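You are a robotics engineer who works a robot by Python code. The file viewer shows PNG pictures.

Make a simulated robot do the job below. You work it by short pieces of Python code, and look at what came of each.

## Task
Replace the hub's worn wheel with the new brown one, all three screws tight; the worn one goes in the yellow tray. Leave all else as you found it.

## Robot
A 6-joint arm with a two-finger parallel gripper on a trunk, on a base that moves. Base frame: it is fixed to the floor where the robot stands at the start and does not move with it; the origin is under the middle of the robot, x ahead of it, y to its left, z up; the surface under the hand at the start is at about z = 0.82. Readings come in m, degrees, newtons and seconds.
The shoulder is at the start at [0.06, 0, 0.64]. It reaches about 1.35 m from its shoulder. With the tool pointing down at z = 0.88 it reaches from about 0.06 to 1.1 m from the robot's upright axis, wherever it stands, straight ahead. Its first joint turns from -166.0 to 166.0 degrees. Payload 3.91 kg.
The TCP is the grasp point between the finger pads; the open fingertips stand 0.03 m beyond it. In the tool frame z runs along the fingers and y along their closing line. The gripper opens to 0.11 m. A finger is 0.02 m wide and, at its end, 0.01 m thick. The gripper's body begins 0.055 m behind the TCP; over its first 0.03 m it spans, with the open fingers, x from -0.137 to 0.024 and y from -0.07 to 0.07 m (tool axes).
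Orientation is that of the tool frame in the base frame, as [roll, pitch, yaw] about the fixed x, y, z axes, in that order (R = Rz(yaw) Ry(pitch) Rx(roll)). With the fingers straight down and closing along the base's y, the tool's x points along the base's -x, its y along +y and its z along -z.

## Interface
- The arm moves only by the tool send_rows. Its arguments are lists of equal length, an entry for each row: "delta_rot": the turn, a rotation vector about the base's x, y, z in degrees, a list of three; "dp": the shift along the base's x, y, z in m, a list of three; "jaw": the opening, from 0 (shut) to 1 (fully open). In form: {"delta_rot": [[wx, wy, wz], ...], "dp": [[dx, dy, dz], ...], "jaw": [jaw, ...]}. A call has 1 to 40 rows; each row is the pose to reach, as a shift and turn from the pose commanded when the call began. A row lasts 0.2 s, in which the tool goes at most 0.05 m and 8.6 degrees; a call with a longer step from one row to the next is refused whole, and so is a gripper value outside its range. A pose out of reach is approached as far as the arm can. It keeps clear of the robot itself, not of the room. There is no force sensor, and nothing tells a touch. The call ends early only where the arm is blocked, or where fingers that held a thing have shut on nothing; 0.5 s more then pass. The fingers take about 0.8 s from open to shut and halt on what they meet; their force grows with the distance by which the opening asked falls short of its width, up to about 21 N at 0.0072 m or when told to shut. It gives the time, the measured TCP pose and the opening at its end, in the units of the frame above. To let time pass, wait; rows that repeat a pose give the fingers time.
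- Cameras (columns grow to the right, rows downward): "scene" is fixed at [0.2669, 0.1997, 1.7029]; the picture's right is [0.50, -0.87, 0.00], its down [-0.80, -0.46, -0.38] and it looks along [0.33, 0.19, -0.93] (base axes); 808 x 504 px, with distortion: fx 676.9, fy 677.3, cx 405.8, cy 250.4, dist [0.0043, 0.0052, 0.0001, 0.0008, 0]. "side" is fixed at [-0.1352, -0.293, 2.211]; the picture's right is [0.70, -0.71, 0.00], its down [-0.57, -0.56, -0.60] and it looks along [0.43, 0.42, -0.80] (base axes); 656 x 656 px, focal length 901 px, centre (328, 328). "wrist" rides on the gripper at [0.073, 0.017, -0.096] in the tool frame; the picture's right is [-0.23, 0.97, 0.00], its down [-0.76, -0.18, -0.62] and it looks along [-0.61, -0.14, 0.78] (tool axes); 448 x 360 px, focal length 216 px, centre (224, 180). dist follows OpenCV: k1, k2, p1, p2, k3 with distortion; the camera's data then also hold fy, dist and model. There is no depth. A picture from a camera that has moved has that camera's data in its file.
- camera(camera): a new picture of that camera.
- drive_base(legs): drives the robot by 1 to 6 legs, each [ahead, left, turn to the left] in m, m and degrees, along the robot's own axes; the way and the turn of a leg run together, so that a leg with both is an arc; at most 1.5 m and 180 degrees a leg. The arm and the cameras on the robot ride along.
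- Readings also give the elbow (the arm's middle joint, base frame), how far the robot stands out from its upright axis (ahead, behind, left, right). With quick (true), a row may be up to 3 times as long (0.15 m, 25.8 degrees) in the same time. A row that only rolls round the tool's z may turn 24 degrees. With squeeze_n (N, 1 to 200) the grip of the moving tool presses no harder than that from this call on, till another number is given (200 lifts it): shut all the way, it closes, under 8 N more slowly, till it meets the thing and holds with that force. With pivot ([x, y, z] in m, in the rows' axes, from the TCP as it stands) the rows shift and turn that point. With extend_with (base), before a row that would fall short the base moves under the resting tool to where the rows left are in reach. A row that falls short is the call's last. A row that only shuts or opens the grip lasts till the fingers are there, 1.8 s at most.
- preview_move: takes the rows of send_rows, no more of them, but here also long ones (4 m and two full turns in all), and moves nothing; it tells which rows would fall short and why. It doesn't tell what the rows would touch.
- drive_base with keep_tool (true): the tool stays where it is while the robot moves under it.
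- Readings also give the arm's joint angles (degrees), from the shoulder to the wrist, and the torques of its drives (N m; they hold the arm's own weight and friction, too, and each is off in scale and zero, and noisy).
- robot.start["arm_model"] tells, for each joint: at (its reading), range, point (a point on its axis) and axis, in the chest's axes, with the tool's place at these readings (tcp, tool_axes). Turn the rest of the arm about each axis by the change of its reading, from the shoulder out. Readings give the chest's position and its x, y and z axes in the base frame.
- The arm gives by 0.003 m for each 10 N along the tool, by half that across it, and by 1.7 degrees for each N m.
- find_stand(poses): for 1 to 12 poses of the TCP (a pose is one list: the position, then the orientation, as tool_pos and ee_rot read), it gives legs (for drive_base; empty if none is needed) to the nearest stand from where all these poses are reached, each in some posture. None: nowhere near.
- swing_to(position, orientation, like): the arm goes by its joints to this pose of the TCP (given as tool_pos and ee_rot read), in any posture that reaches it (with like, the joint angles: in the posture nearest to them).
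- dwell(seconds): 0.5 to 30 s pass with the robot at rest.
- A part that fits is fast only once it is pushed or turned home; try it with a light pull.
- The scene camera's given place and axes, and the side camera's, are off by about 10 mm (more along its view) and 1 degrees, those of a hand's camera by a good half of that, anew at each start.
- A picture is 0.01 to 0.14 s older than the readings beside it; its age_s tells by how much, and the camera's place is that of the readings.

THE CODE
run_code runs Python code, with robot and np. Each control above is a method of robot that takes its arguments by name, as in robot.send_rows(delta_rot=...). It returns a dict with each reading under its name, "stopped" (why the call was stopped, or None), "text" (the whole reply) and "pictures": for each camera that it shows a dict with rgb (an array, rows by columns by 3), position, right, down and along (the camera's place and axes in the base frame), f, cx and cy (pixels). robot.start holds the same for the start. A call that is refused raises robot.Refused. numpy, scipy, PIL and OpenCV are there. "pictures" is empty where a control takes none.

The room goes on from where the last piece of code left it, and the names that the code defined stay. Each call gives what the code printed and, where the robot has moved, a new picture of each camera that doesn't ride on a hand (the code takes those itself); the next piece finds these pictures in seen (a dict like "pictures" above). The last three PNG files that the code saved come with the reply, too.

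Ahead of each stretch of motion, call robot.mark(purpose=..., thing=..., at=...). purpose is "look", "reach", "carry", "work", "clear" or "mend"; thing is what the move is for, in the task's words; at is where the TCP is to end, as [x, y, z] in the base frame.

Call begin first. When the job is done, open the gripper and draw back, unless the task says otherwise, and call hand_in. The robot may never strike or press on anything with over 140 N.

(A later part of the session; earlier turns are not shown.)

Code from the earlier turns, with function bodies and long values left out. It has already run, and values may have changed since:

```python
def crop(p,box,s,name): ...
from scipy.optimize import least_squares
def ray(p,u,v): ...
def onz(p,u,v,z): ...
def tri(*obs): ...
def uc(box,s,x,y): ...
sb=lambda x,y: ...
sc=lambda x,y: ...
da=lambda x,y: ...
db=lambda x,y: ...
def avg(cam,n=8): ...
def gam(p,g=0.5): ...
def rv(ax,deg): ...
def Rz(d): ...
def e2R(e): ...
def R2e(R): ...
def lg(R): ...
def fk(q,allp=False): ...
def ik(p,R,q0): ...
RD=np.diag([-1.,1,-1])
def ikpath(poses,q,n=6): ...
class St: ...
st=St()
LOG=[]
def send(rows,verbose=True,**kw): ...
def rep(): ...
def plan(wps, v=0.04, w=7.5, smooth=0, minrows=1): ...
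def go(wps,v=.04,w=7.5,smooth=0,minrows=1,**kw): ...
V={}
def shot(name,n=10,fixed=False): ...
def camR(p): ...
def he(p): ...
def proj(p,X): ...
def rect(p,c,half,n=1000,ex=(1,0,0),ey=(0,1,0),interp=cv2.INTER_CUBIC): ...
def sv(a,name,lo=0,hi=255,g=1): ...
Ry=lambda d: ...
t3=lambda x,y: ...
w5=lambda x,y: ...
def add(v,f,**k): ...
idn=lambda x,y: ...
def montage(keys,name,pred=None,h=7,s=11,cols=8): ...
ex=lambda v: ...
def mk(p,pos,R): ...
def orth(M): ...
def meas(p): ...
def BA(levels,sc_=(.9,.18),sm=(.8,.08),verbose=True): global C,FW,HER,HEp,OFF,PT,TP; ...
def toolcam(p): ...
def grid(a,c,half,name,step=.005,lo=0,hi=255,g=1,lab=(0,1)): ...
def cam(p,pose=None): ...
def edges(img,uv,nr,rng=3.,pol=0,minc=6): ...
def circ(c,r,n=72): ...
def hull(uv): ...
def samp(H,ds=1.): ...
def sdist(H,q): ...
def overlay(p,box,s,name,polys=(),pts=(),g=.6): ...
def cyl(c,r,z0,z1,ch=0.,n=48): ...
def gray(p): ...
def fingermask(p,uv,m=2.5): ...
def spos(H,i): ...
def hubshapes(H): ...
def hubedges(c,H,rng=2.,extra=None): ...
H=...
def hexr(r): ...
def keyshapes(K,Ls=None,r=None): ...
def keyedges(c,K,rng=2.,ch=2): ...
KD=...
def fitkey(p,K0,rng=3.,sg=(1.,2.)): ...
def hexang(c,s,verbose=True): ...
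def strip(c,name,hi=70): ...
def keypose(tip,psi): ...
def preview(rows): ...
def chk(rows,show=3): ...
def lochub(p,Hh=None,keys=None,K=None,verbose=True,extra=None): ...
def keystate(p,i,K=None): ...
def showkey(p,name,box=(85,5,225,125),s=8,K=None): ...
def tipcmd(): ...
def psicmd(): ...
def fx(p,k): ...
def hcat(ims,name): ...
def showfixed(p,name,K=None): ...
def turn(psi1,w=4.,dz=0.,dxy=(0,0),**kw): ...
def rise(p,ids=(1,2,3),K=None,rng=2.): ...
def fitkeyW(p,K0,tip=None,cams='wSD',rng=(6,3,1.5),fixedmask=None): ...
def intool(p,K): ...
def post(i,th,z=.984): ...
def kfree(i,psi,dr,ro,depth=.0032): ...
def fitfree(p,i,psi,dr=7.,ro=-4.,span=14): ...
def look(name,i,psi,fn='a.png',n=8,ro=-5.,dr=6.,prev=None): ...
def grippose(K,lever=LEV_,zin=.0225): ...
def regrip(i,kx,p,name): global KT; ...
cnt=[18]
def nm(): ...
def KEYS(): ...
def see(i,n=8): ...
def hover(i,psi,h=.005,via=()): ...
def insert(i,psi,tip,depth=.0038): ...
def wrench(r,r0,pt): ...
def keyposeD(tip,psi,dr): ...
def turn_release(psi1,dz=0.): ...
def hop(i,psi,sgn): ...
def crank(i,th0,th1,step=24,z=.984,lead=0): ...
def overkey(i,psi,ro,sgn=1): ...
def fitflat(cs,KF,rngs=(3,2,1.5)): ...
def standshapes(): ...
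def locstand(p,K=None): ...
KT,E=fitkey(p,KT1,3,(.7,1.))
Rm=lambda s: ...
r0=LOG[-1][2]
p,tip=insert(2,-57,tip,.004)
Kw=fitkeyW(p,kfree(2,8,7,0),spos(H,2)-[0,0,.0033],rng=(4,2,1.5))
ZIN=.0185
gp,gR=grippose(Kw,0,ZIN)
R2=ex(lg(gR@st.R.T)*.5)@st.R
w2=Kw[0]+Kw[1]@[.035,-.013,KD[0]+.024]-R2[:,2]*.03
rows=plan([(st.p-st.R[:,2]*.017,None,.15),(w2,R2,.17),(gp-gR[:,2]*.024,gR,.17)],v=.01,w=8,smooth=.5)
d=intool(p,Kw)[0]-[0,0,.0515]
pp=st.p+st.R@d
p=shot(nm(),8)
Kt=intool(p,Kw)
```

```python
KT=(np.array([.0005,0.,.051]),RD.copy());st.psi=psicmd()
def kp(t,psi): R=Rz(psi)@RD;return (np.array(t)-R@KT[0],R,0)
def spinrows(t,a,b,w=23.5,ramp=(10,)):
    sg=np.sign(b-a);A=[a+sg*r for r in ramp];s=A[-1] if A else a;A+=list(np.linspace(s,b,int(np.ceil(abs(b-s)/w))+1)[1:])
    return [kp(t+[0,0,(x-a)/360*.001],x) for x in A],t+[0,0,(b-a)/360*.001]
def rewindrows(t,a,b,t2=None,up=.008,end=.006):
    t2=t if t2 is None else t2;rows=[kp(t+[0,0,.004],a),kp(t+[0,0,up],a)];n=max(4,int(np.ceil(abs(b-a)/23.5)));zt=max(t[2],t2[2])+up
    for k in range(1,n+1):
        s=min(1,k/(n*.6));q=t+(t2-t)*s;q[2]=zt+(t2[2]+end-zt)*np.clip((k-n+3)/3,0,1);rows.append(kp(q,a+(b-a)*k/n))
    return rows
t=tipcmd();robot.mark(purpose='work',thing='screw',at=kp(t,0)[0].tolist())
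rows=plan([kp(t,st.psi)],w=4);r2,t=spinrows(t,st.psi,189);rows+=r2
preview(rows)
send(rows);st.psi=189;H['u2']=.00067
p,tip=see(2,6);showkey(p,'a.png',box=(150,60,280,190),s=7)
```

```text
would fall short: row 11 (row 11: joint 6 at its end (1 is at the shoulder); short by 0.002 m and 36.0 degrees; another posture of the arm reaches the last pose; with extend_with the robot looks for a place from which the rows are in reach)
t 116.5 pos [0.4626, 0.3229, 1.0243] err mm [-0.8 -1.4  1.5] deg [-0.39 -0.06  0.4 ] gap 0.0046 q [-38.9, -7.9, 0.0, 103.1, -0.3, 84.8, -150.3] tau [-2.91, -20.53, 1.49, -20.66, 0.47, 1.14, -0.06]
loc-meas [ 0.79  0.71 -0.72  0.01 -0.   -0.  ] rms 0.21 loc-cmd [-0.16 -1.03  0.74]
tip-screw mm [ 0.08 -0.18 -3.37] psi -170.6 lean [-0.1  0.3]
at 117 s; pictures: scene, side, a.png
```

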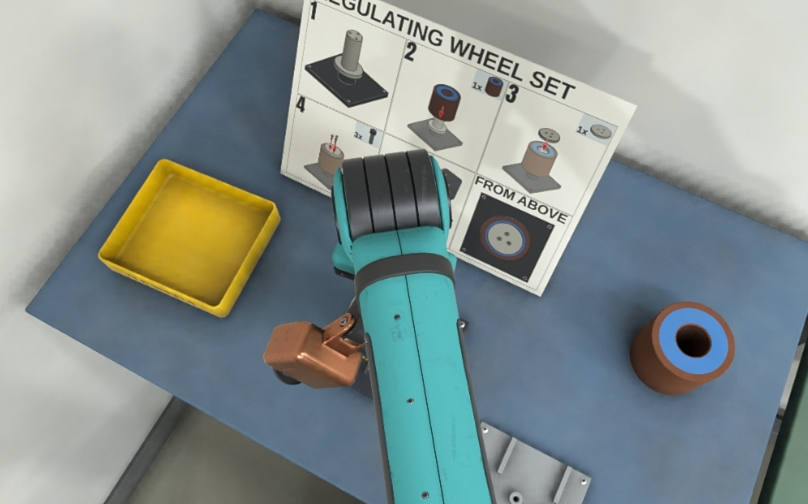

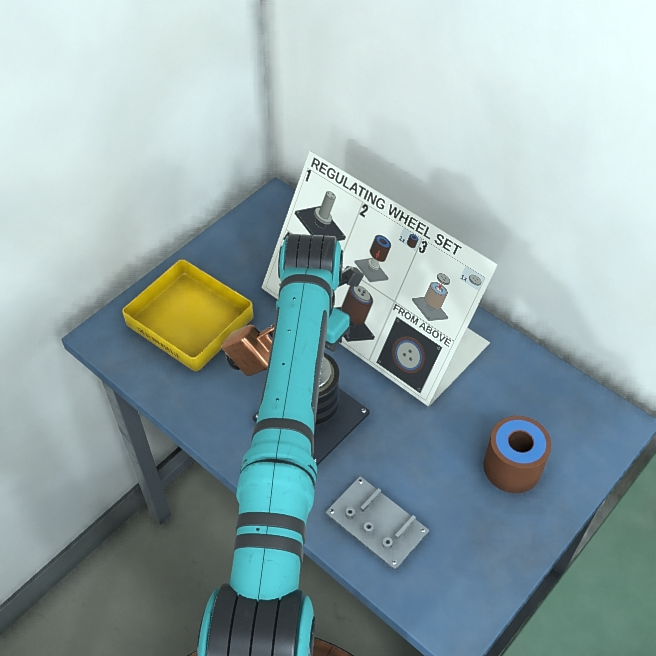

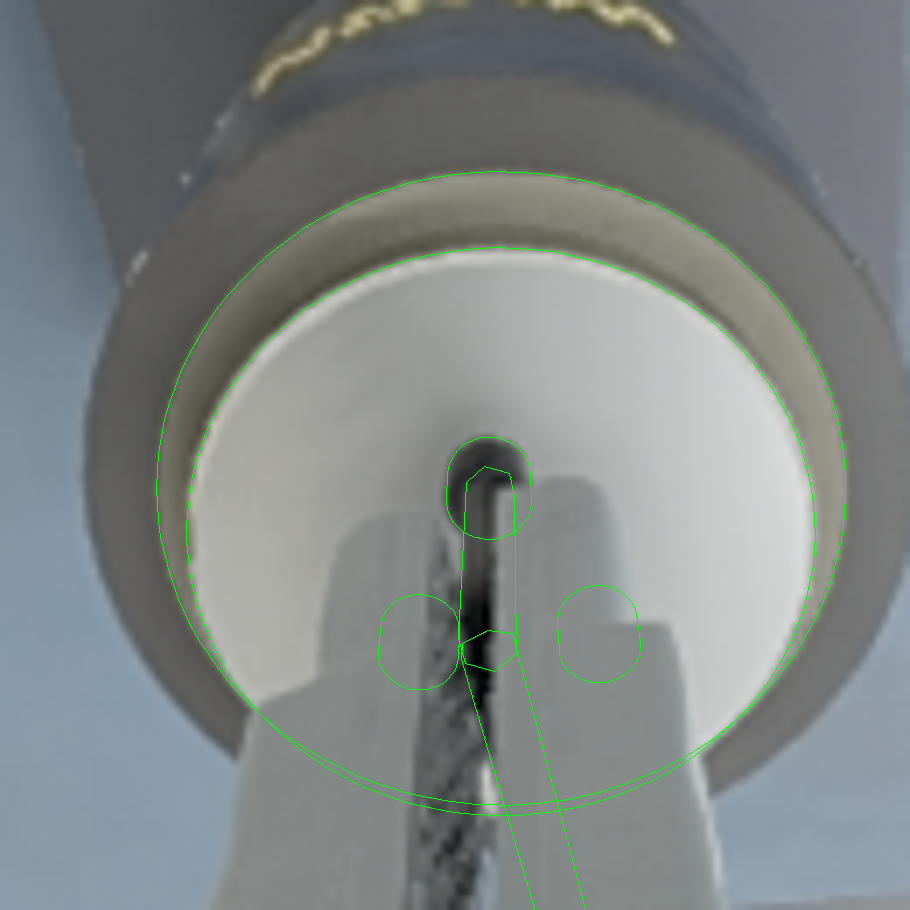

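```python
def rowargs(ch):
    D=[];prev=np.zeros(3)
    for p_,R,j in ch:
        v=lg(R@st.R.T);n=np.linalg.norm(v)
        if n>1e-6:
            v2=v*(n-360)/n
            if np.linalg.norm(v2-prev)<np.linalg.norm(v-prev): v=v2
        D.append(v.tolist());prev=v
    return dict(delta_rot=D,dp=[(p_-st.p).tolist() for p_,R,j in ch],jaw=[float(np.clip(j,0,1)) for p_,R,j in ch])
def preview(rows):
    r=robot.preview_move(**rowargs(rows));print(r['text']);return 'would fall short' not in r['text']
def send(rows,verbose=True,**kw):
    for i in range(0,len(rows),40):
        ch=rows[i:i+40];r=robot.send_rows(**rowargs(ch),**kw)
        st.p,st.R,st.j=ch[-1];st.r=r
        LOG.append((st.p.copy(),st.R.copy(),{k:v for k,v in r.items() if k!='pictures'}))
        if r['stopped']: print('STOPPED',r['text']);raise RuntimeError('stopped')
    if verbose: rep()
    return r
rows=rewindrows(tipcmd(),189,-117)
if preview(rows):
    send(rows);r0=LOG[-1][2];p,tip=see(2,6);showkey(p,'a.png',box=(180,100,260,170),s=10)
    BIAS=np.array([0,0,0.]);p,tip=insert(2,-117,tip,.0036);print(wrench(LOG[-1][2],r0,tip));showkey(p,'b.png',box=(180,100,260,170),s=10)
```

```text
every row is in reach
t 120.3 pos [0.4635, 0.3235, 1.0303] err mm [-0.2 -0.4  1.5] deg [-0.36 -0.04  0.4 ] gap 0.0046 q [-38.8, -7.8, 0.0, 102.3, -0.2, 85.6, 155.5] tau [-1.2, -18.69, 0.98, -21.67, -0.06, 0.48, -0.18]
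loc-meas [ 0.26  0.67 -0.27 -0.    0.    0.01] rms 0.24 loc-cmd [-0.27 -0.51  1.57]
tip-screw mm [-0.11  0.39  3.47] psi -116.6 lean [-0.   0.3]
t 121.4 pos [0.4628, 0.3218, 1.0259] err mm [-1.  -1.7  4.2] deg [-0.05 -0.31 -0.3 ] gap 0.0046 q [-38.9, -8.0, 0.0, 102.9, -0.3, 84.9, 156.1] tau [-1.55, -17.14, 1.56, -15.59, 0.33, 1.15, -0.18]
loc-meas [ 0.52  0.92  0.11 -0.01  0.01  0.01] rms 0.24 loc-cmd [-0.76 -0.96  4.31]
tip-screw mm [-0.28 -0.25 -0.86] psi -117.2 lean [-0.2  0.1]
[3.0119 0.6189 8.822 ]
at 121 s; pictures: scene, side, a.png, b.png
```

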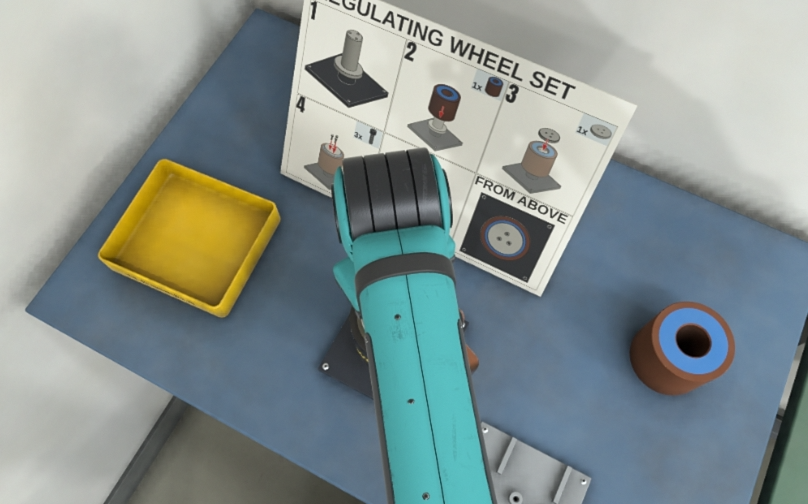

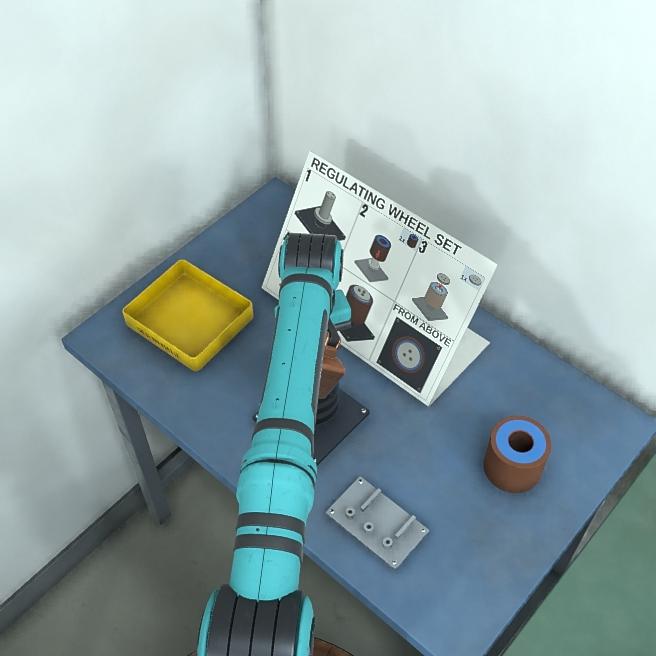

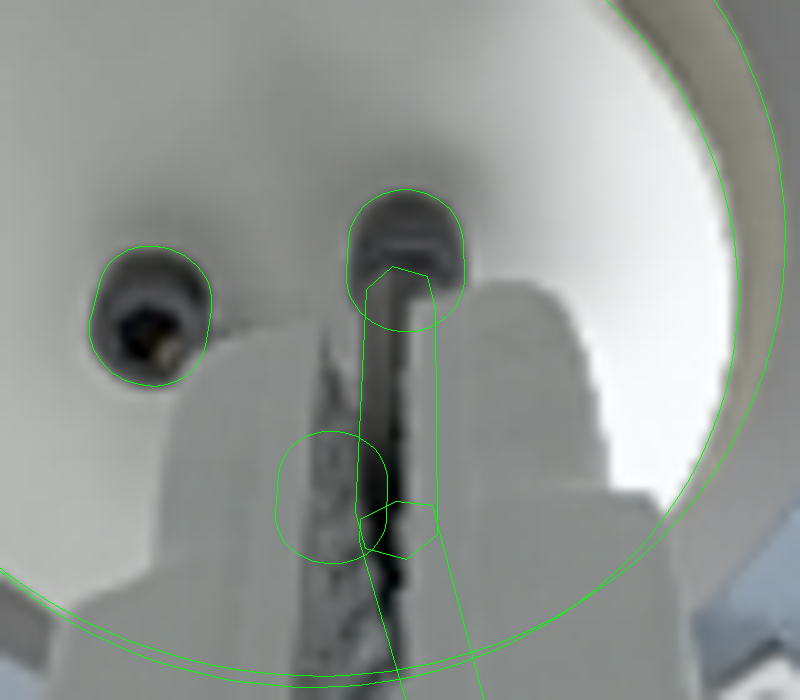

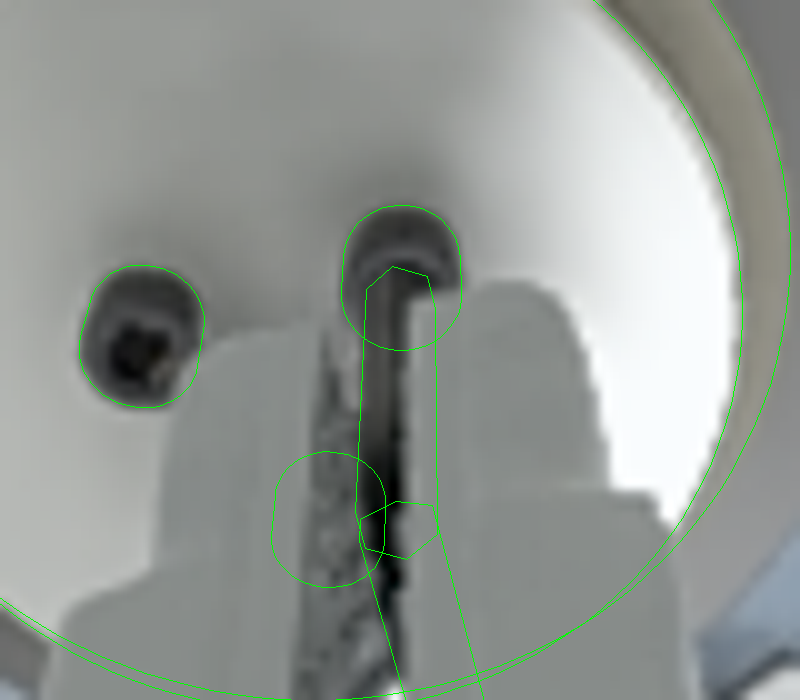

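```python
t=tipcmd();send([kp(t,a) for a in(-113,-109,-105)])
p,tip=see(2,6);print(wrench(LOG[-1][2],r0,tip))
```

```text
t 122.4 pos [0.4645, 0.3216, 1.0226] err mm [ 0.6 -1.9  0.9] deg [-0.32 -0.43  0.1 ] gap 0.0046 q [-38.9, -8.0, 0.0, 103.2, -0.5, 84.5, 143.9] tau [-3.3, -19.96, 0.78, -19.98, 0.33, 1.19, -0.1]
loc-meas [-0.89  0.89  0.32 -0.01  0.01  0.  ] rms 0.23 loc-cmd [-0.68 -0.55  1.34]
tip-screw mm [-0.04  0.06 -3.83] psi -104.9 lean [-0.4  0.2]
[3.3055 0.4547 1.2801]
at 122 s; pictures: scene, side
```

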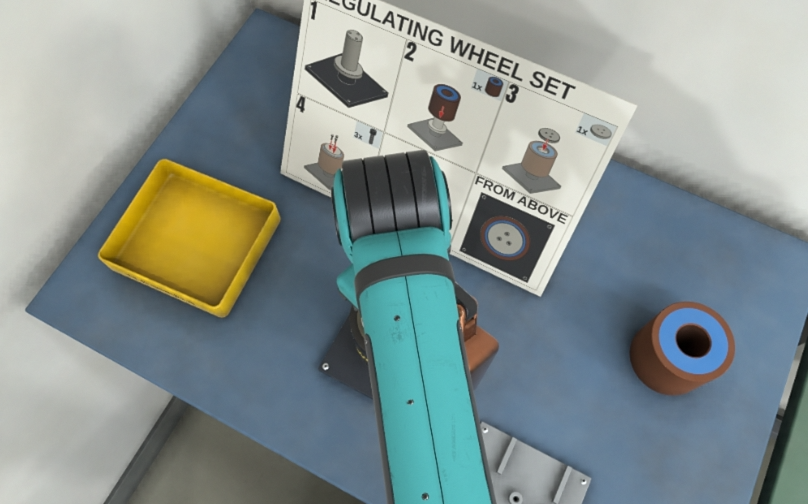

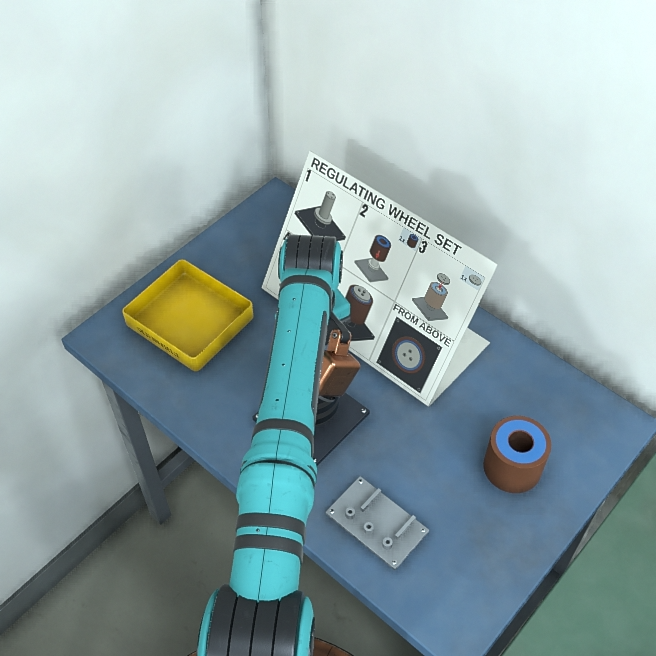

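```python
def seeU(i,n=6,fn=None):
    p=shot(nm(),n);lochub(p,K=KT,keys=['label','cap']);tip,psi=keystate(p,i);print('rise',{k:float(v) for k,v in rise(p,K=KT).items()},'expected',round(H['u%d'%i]*1e3,2))
    if fn: showkey(p,fn,box=(170,85,270,170),s=9)
    return p,tip
def stroke(i,tip,a,b,nxt=None,a2=None,depth=.0036,seated=False,umax=.0033,umin=0.):
    sg=np.sign(b-a);t=tipcmd();rows=[]
    if not seated:
        t=t+spos(H,i)+BIAS-tip;rows=[kp(t+[0,0,.0018],a),kp(t+[0,0,.0002],a),kp(t-[0,0,.0018],a+sg*1),kp(t-[0,0,depth],a+sg*4)];t=t-[0,0,depth];a+=sg*4
    r2,t1=spinrows(t,a,b,ramp=(10,) if seated else (5,12,24));rows+=r2
    u0=H['u%d'%i];u1=u0+(b-a)/360*.001;H['u%d'%i]=float(np.clip(u1,umin,umax));print('nominal',round(u1*1e3,2))
    if a2 is not None:
        t2=t1+[0,0,H['u%d'%i]-u1]+(spos(H,nxt)-spos(H,i) if nxt else 0);rows+=rewindrows(t1,b,a2,t2,end=.007)
    robot.mark(purpose='work',thing='screw',at=rows[-1][0].tolist());send(rows)
stroke(2,tip,-105,189,a2=-114,seated=True);p,tip=seeU(2,fn='a.png')
stroke(2,tip,-114,189,a2=-114);p,tip=seeU(2,fn='b.png')
```

```text
nominal 1.49
t 128.8 pos [0.4633, 0.3224, 1.0303] err mm [-0.5 -1.1  0.8] deg [-0.22 -0.01  0.1 ] gap 0.0046 q [-38.8, -7.9, 0.0, 102.3, -0.2, 85.5, 152.7] tau [-0.92, -19.6, 1.84, -21.48, 0.03, 0.44, -0.27]
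loc-meas [ 0.79  1.47 -0.17 -0.01 -0.01 -0.  ] rms 0.24 loc-cmd [-0.07 -0.16  1.2 ]
tip-screw mm [0.18 0.48 3.03] psi -113.8 lean [0.  0.1]
rise {1: 1.54, 2: 2.21, 3: 3.4} expected 1.49
nominal 2.32
t 136.2 pos [0.463, 0.3218, 1.031] err mm [-0.6 -1.3  0.3] deg [-0.22 -0.01  0.3 ] gap 0.0046 q [-38.7, -7.9, 0.0, 102.3, -0.2, 85.6, 152.5] tau [-1.11, -18.63, 1.21, -22.03, -0.01, 0.4, -0.2]
loc-meas [ 0.2   0.39  0.28 -0.01 -0.01 -0.  ] rms 0.2 loc-cmd [-0.17 -1.11  0.58]
tip-screw mm [-0.02 -0.99  2.77] psi -113.7 lean [-0.1  0.2]
rise {1: 1.41, 2: 2.72, 3: 3.4} expected 2.32
at 136 s; pictures: scene, side, a.png, b.png
```

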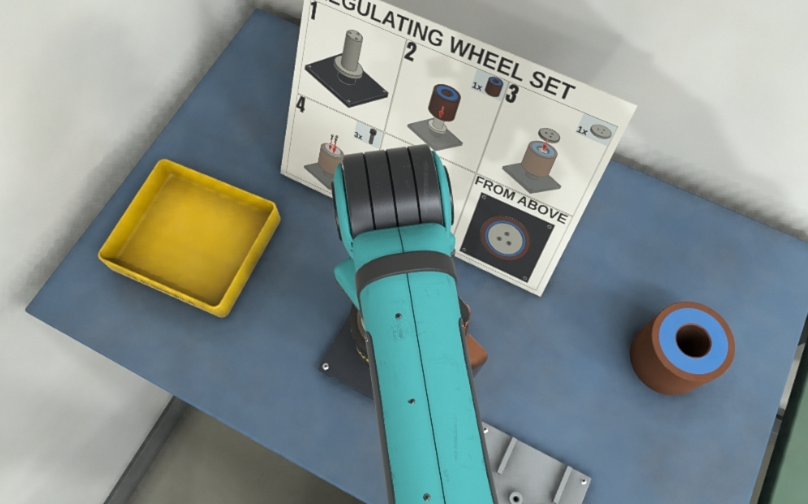

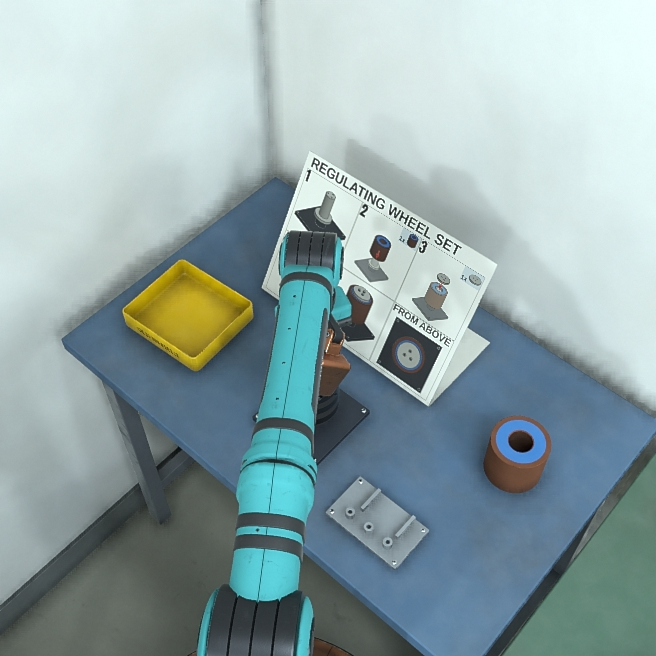

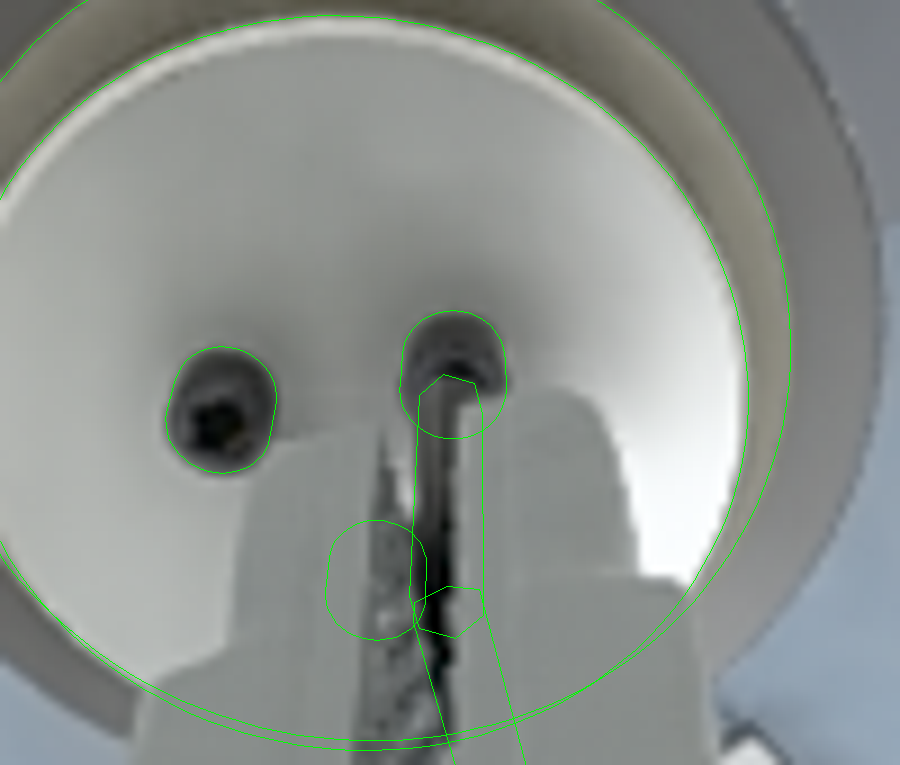

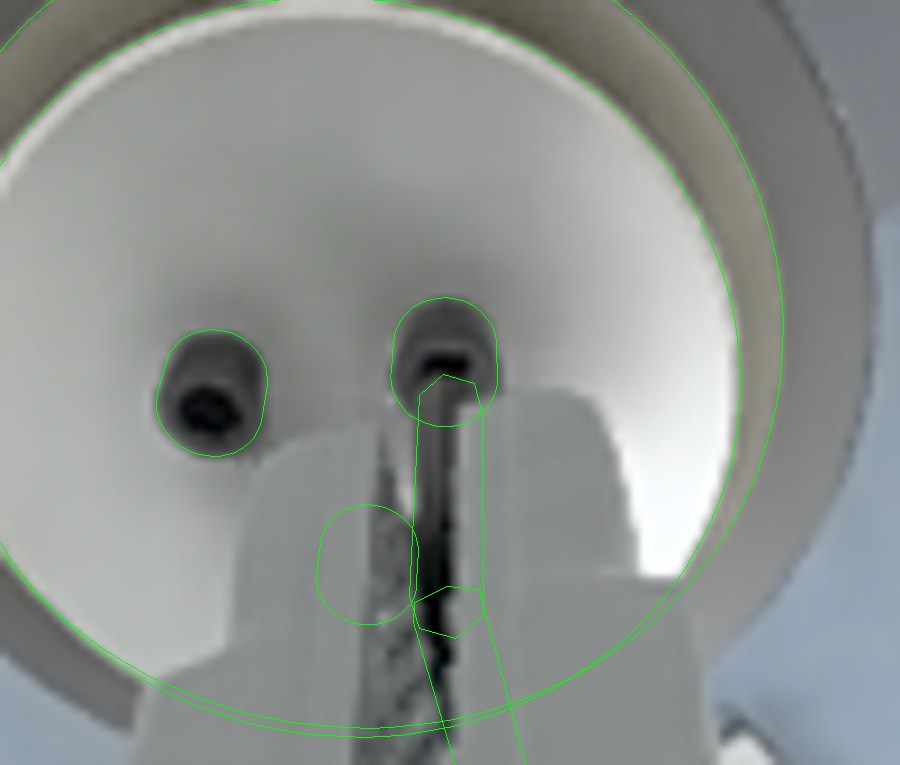

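```python
for k in('k27','k39','k40','k41'): print(k,end=' ');hexang(cam(V[k]),spos(H,1)-[.0003,.0003,.0005])
stroke(2,tip,-114,189,a2=-114);p,tip=seeU(2,fn='a.png')
```

```text
k27 r 2.91 off -0.01 -0.05 harm [0.104 0.064 0.07  0.147 0.077 0.066 0.09  0.064] corner -13.0
k39 r 2.68 off 0.2 0.37 harm [0.334 0.285 0.166 0.053 0.105 0.013 0.043 0.053] corner -26.4
k40 r 2.55 off 0.12 0.36 harm [0.292 0.164 0.107 0.031 0.056 0.102 0.05  0.022] corner 0.5
k41 r 2.76 off 0.14 0.04 harm [0.15  0.058 0.158 0.043 0.078 0.004 0.02  0.012] corner -1.0
nominal 3.15
t 143.6 pos [0.4619, 0.3226, 1.0324] err mm [-1.7 -1.4  0.2] deg [-0.22 -0.01  0.1 ] gap 0.0046 q [-38.9, -7.9, 0.0, 102.2, -0.3, 85.7, 152.9] tau [-1.72, -18.7, 0.82, -21.89, -0.05, 0.33, -0.24]
loc-meas [ 0.63  0.46 -0.34 -0.   -0.01 -0.  ] rms 0.21 loc-cmd [-0.53 -1.1   0.3 ]
tip-screw mm [-0.36 -0.03  3.12] psi -113.9 lean [-0.1  0.2]
rise {1: 1.38, 2: 3.65, 3: 3.4} expected 3.15
at 144 s; pictures: scene, side, a.png
```

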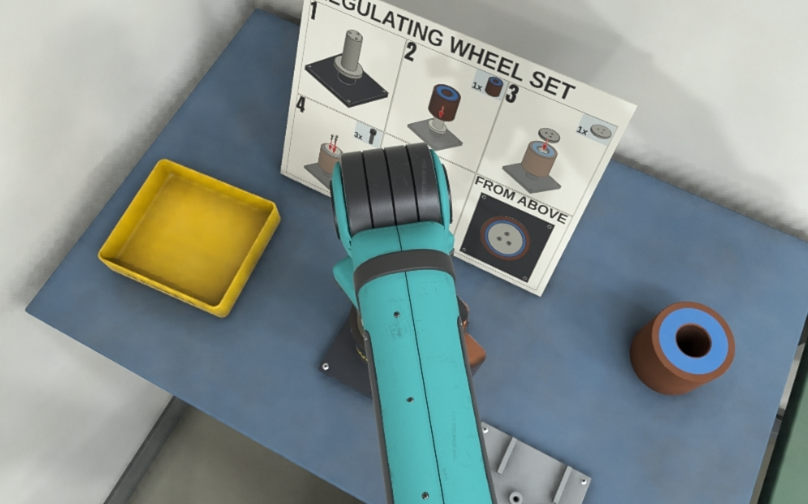

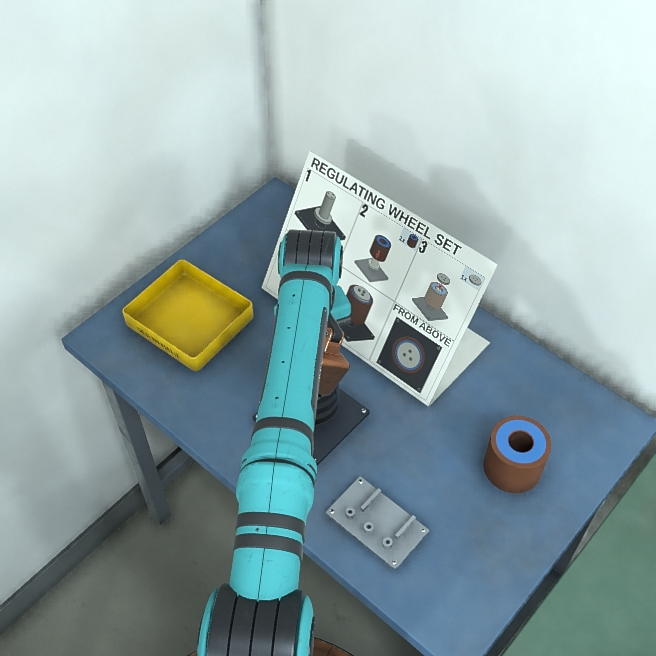

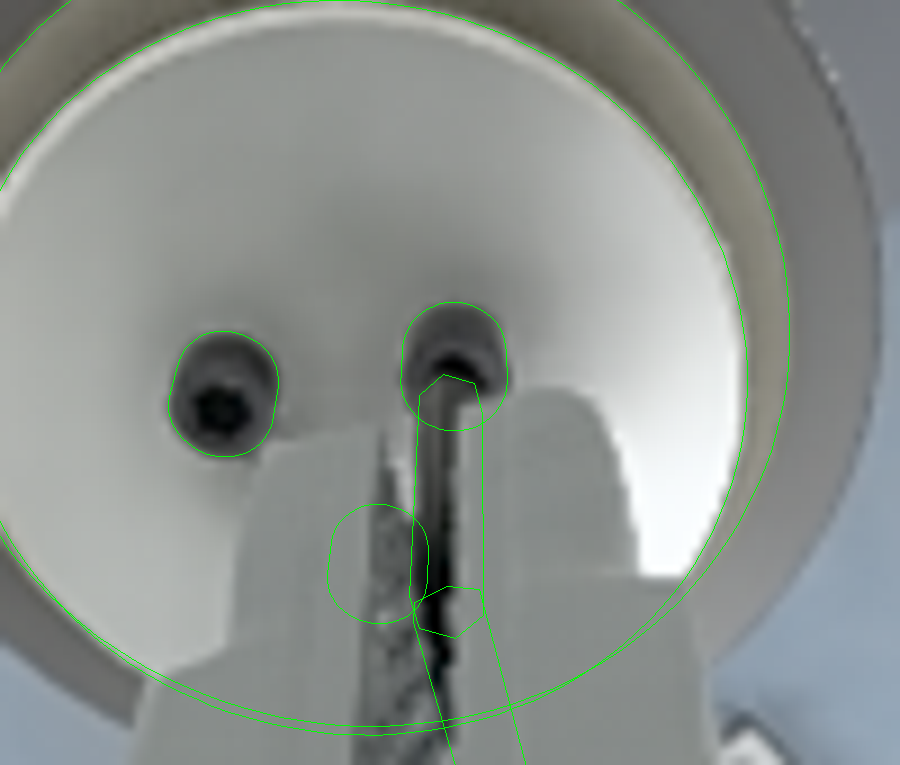

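```python
stroke(2,tip,-114,170,nxt=1,a2=-128,depth=.0038);p,tip=seeU(1,fn='a.png')
if np.linalg.norm((tip-spos(H,1))[:2])<.0015:
    stroke(1,tip,-128,195,a2=-108);p,tip=seeU(1,fn='b.png')
```

```text
nominal 3.93
Traceback (most recent call last):
  File "code61", line 2, in <module>
    stroke(2,tip,-114,170,nxt=1,a2=-128,depth=.0038);p,tip=seeU(1,fn='a.png')
    ~~~~~~^^^^^^^^^^^^^^^^^^^^^^^^^^^^^^^^^^^^^^^^^^
  File "code59", line 14, in stroke
    robot.mark(purpose='work',thing='screw',at=rows[-1][0].tolist());send(rows)
                                                                     ~~~~^^^^^^
  File "code57", line 15, in send
    ch=rows[i:i+40];r=robot.send_rows(**rowargs(ch),**kw)
                      ~~~~~~~~~~~~~~~^^^^^^^^^^^^^^^^^^^^
Refused: row 21 steps farther than a row can; nothing moved
at 144 s; pictures: scene, side
```

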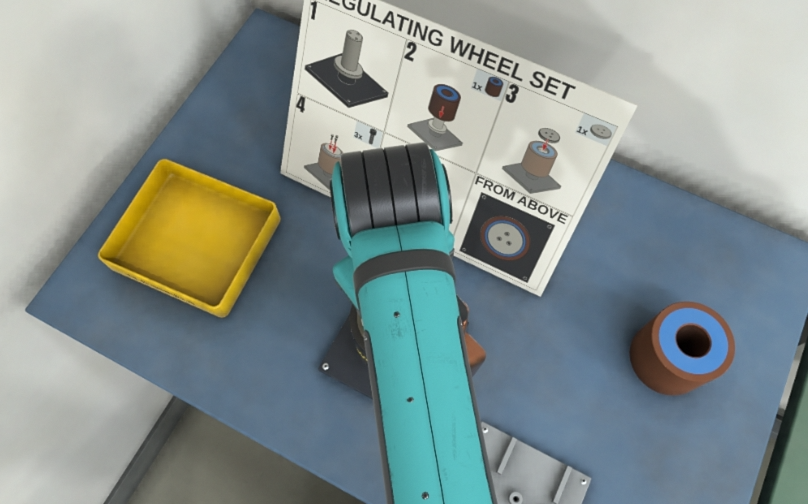

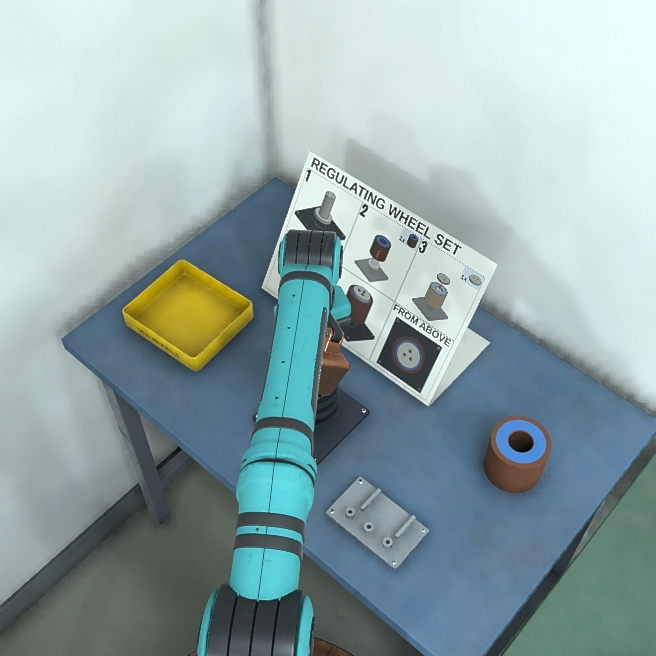

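```python
H['u2']=.00315
def rewindrows(t,a,b,t2=None,up=.008,end=.006):
    t2=t if t2 is None else t2;zt=max(t[2],t2[2])+up;rows=[kp(t+[0,0,.004],a),kp(np.r_[t[:2],zt],a)];sg=np.sign(b-a)
    if np.linalg.norm((t2-t)[:2])>.002:
        zt+=.001
        for s in(.15,.6,1): a+=sg*8;rows.append(kp(np.r_[(t+(t2-t)*s)[:2],zt],a))
    n=max(2,int(np.ceil(abs(b-a)/23.5)))
    for k in range(1,n+1):
        q=t2.copy();q[2]=zt+(t2[2]+end-zt)*np.clip((k-n+min(n,8))/min(n,8),0,1);rows.append(kp(q,a+(b-a)*k/n))
    return rows
stroke(2,tip,-114,170,nxt=1,a2=-128,depth=.0038);p,tip=seeU(1,fn='a.png')
if np.linalg.norm((tip-spos(H,1))[:2])<.0015:
    stroke(1,tip,-128,195,a2=-108);p,tip=seeU(1,fn='b.png')
```

```text
nominal 3.93
t 151.2 pos [0.4453, 0.3313, 1.0307] err mm [-0.  -2.3  0.5] deg [ 0.08 -0.06 -0.  ] gap 0.0046 q [-40.9, -8.7, 0.0, 103.1, 0.0, 85.4, 168.8] tau [-0.92, -18.61, 1.02, -21.58, 0.0, 0.5, -0.26]
loc-meas [-0.02  0.95  0.66  0.    0.   -0.  ] rms 0.26 loc-cmd [-0.38 -1.02  1.19]
tip-screw mm [0.16 0.41 4.1 ] psi -127.9 lean [-0.1 -0.1]
rise {1: 1.32, 2: 4.33, 3: 5.36} expected 1.1
nominal 1.99
t 158.8 pos [0.4425, 0.3322, 1.0309] err mm [-2.8 -1.   0.5] deg [-0.25 -0.13  0.3 ] gap 0.0046 q [-41.0, -8.7, 0.0, 103.0, -0.3, 85.7, 148.7] tau [-0.65, -18.66, 1.42, -21.72, -0.05, 0.5, -0.15]
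loc-meas [ 0.28  0.06  1.03 -0.   -0.    0.  ] rms 0.22 loc-cmd [-1.88 -1.13  1.48]
tip-screw mm [-1.5  -0.44  3.68] psi -107.7 lean [-0.1  0.2]
rise {1: 2.19, 2: 4.42, 3: 3.4} expected 1.99
at 159 s; pictures: scene, side, a.png, b.png
```

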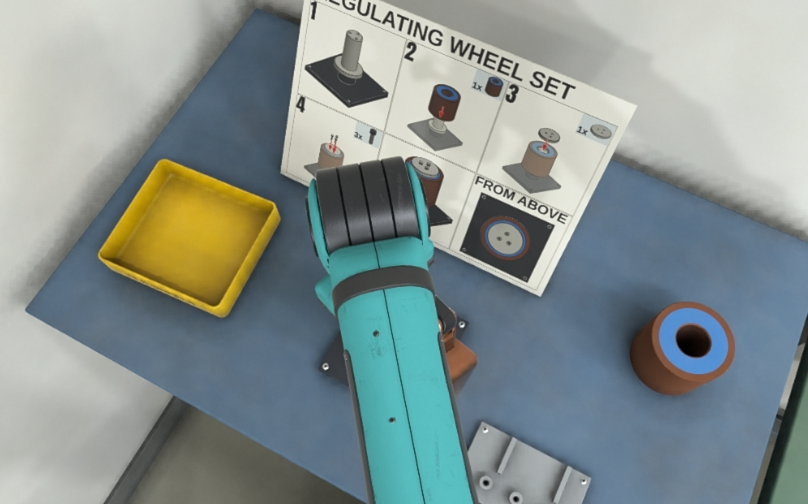

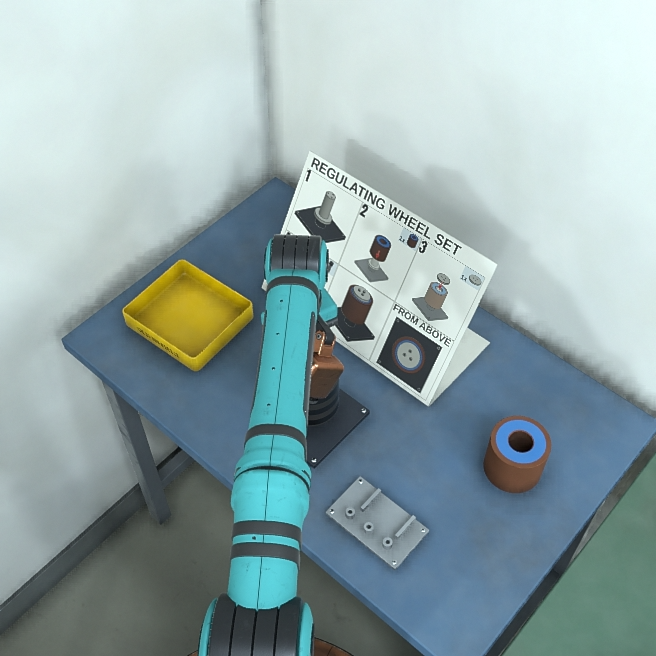

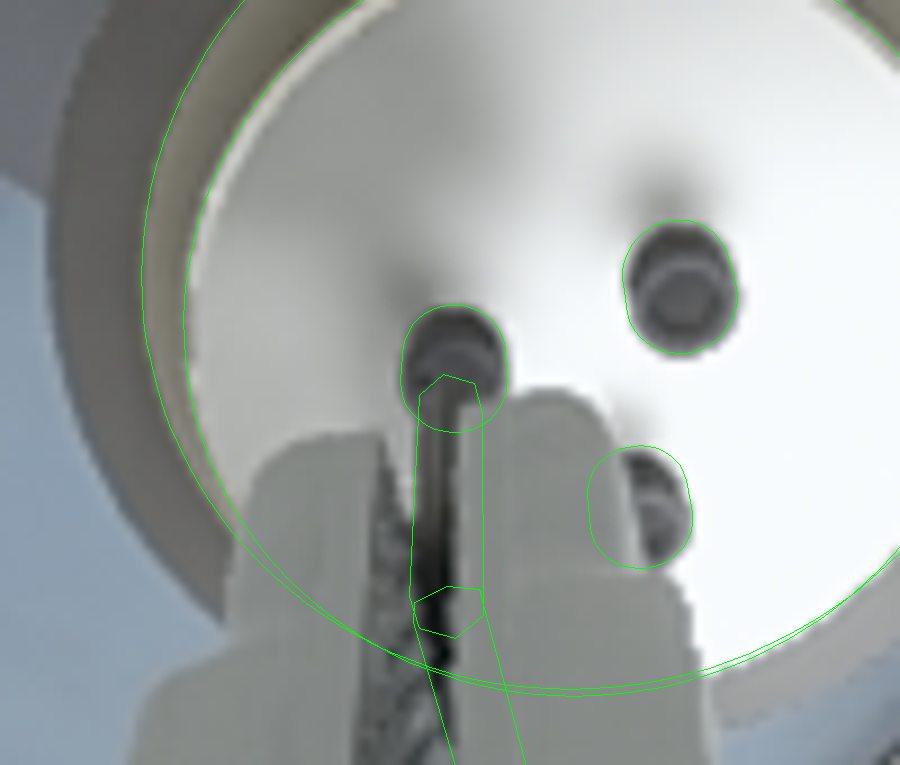

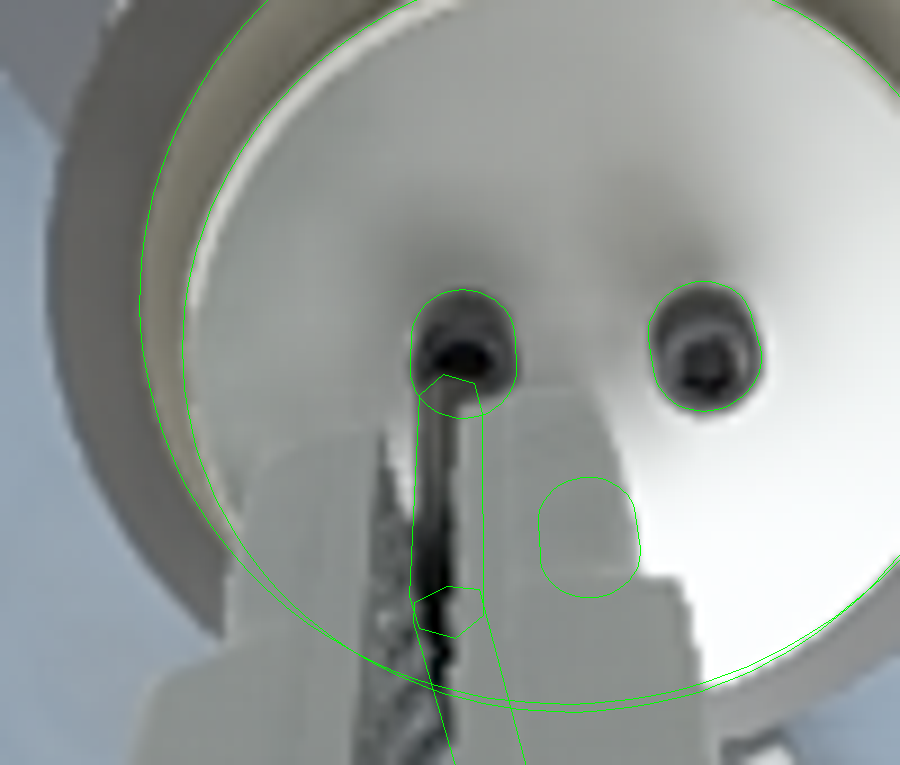

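```python
def fithead(i,views,Ks=None):
    k='s%d'%i;x=np.zeros(3);X0=hubshapes(H)[k];cs=[cam(V[v]) if isinstance(v,str) else v for v in views]
    for r in(2,1.2):
        EE=[]
        for c in cs:
            uv,nr=samp(hull(proj(c,X0+x*1e-3)));ok=fingermask(c,uv);q,o=edges(gray(c),uv,nr,r,1,25);EE.append(q[ok&o])
        s=least_squares(lambda x:np.concatenate([sdist(hull(proj(c,X0+x*1e-3)),q) for c,q in zip(cs,EE)]),x,loss='cauchy',f_scale=.25);x=s.x
    print(k,'dx,dy',x[:2].round(2),'rise',round(H.get('u%d'%i,0)*1e3+x[2],2));return x
print(cnt);fithead(3,['k%d'%k for k in(19,20,21,22,23,24,25,26,27,35,36,37,39,40,41)])
Hs_=dict(H);H['u2']=0;fithead(2,['k%d'%k for k in(22,23,24,25,26,27,35)]);H['u1']=.0011;fithead(1,['k%d'%k for k in(27,35,36,39,40,41,43,44,46,47,48)]);H=Hs_
Sx=dict(C['S']);Sx['f32']=avg('scene',2)['f32']
```

```text
[50]
s3 dx,dy [-0.26 -0.13] rise 4.16
s2 dx,dy [ 0.09 -0.01] rise 0.1
s1 dx,dy [ 0.01 -0.07] rise 1.33
at 159 s; pictures: none, as the robot has not moved
```

```python
H['u3']=.0041;H['u2']=.00395;H['u1']=.00205;tip=tip.copy()
for k in range(3):
    if np.linalg.norm((tip-spos(H,1))[:2])>.0022: break
    stroke(1,tip,-108,195,a2=-108,umax=.0041) if k<2 else stroke(1,tip,-108,204,nxt=2,a2=-73,umax=.0041)
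    p,tip=seeU(1 if k<2 else 2,fn='abc'[k]+'.png')
```

```text
nominal 2.88
t 166.2 pos [0.4453, 0.3339, 1.0322] err mm [-1.5  0.3  1.2] deg [ 0.06 -0.13  0.1 ] gap 0.0046 q [-40.9, -8.6, 0.0, 102.9, -0.1, 85.5, 148.8] tau [-1.1, -18.33, 0.61, -21.49, -0.1, 0.43, -0.18]
loc-meas [ 0.39 -0.63  0.39 -0.02 -0.    0.  ] rms 0.2 loc-cmd [-0.92 -0.42  0.99]
tip-screw mm [0.95 1.03 2.92] psi -107.9 lean [-0.1 -0.1]
rise {1: 3.22, 2: 4.49, 3: 4.1} expected 2.88
nominal 3.71
t 173.8 pos [0.4455, 0.3305, 1.0333] err mm [-0.4 -2.1  1. ] deg [-0.13 -0.06  0.1 ] gap 0.0046 q [-40.8, -8.7, 0.0, 102.8, -0.3, 85.8, 148.7] tau [-2.07, -18.63, 1.29, -21.17, -0.16, 0.46, -0.37]
loc-meas [-0.05  1.5  -0.13 -0.    0.   -0.  ] rms 0.23 loc-cmd [ 0.05 -1.29  1.53]
tip-screw mm [ 0.99 -1.11  3.93] psi -107.8 lean [-0.1  0.1]
rise {1: 4.06, 2: 4.43, 3: 4.1} expected 3.71
nominal 4.57
t 181.8 pos [0.4623, 0.3223, 1.0323] err mm [-1.4 -1.9  0.3] deg [-0.22  0.04 -0.  ] gap 0.0046 q [-38.9, -7.8, 0.0, 102.1, -0.2, 85.7, 111.7] tau [-1.85, -19.75, 1.64, -21.46, -0.19, 0.42, -0.27]
loc-meas [ 0.81  1.69  0.1   0.   -0.03 -0.  ] rms 0.27 loc-cmd [-0.32 -0.26  0.36]
tip-screw mm [-0.53  1.02  2.24] psi -72.9 lean [0.1 0.1]
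rise {1: 4.24, 2: 4.63, 3: 4.1} expected 3.95
at 182 s; pictures: scene, side, a.png, b.png, c.png
```

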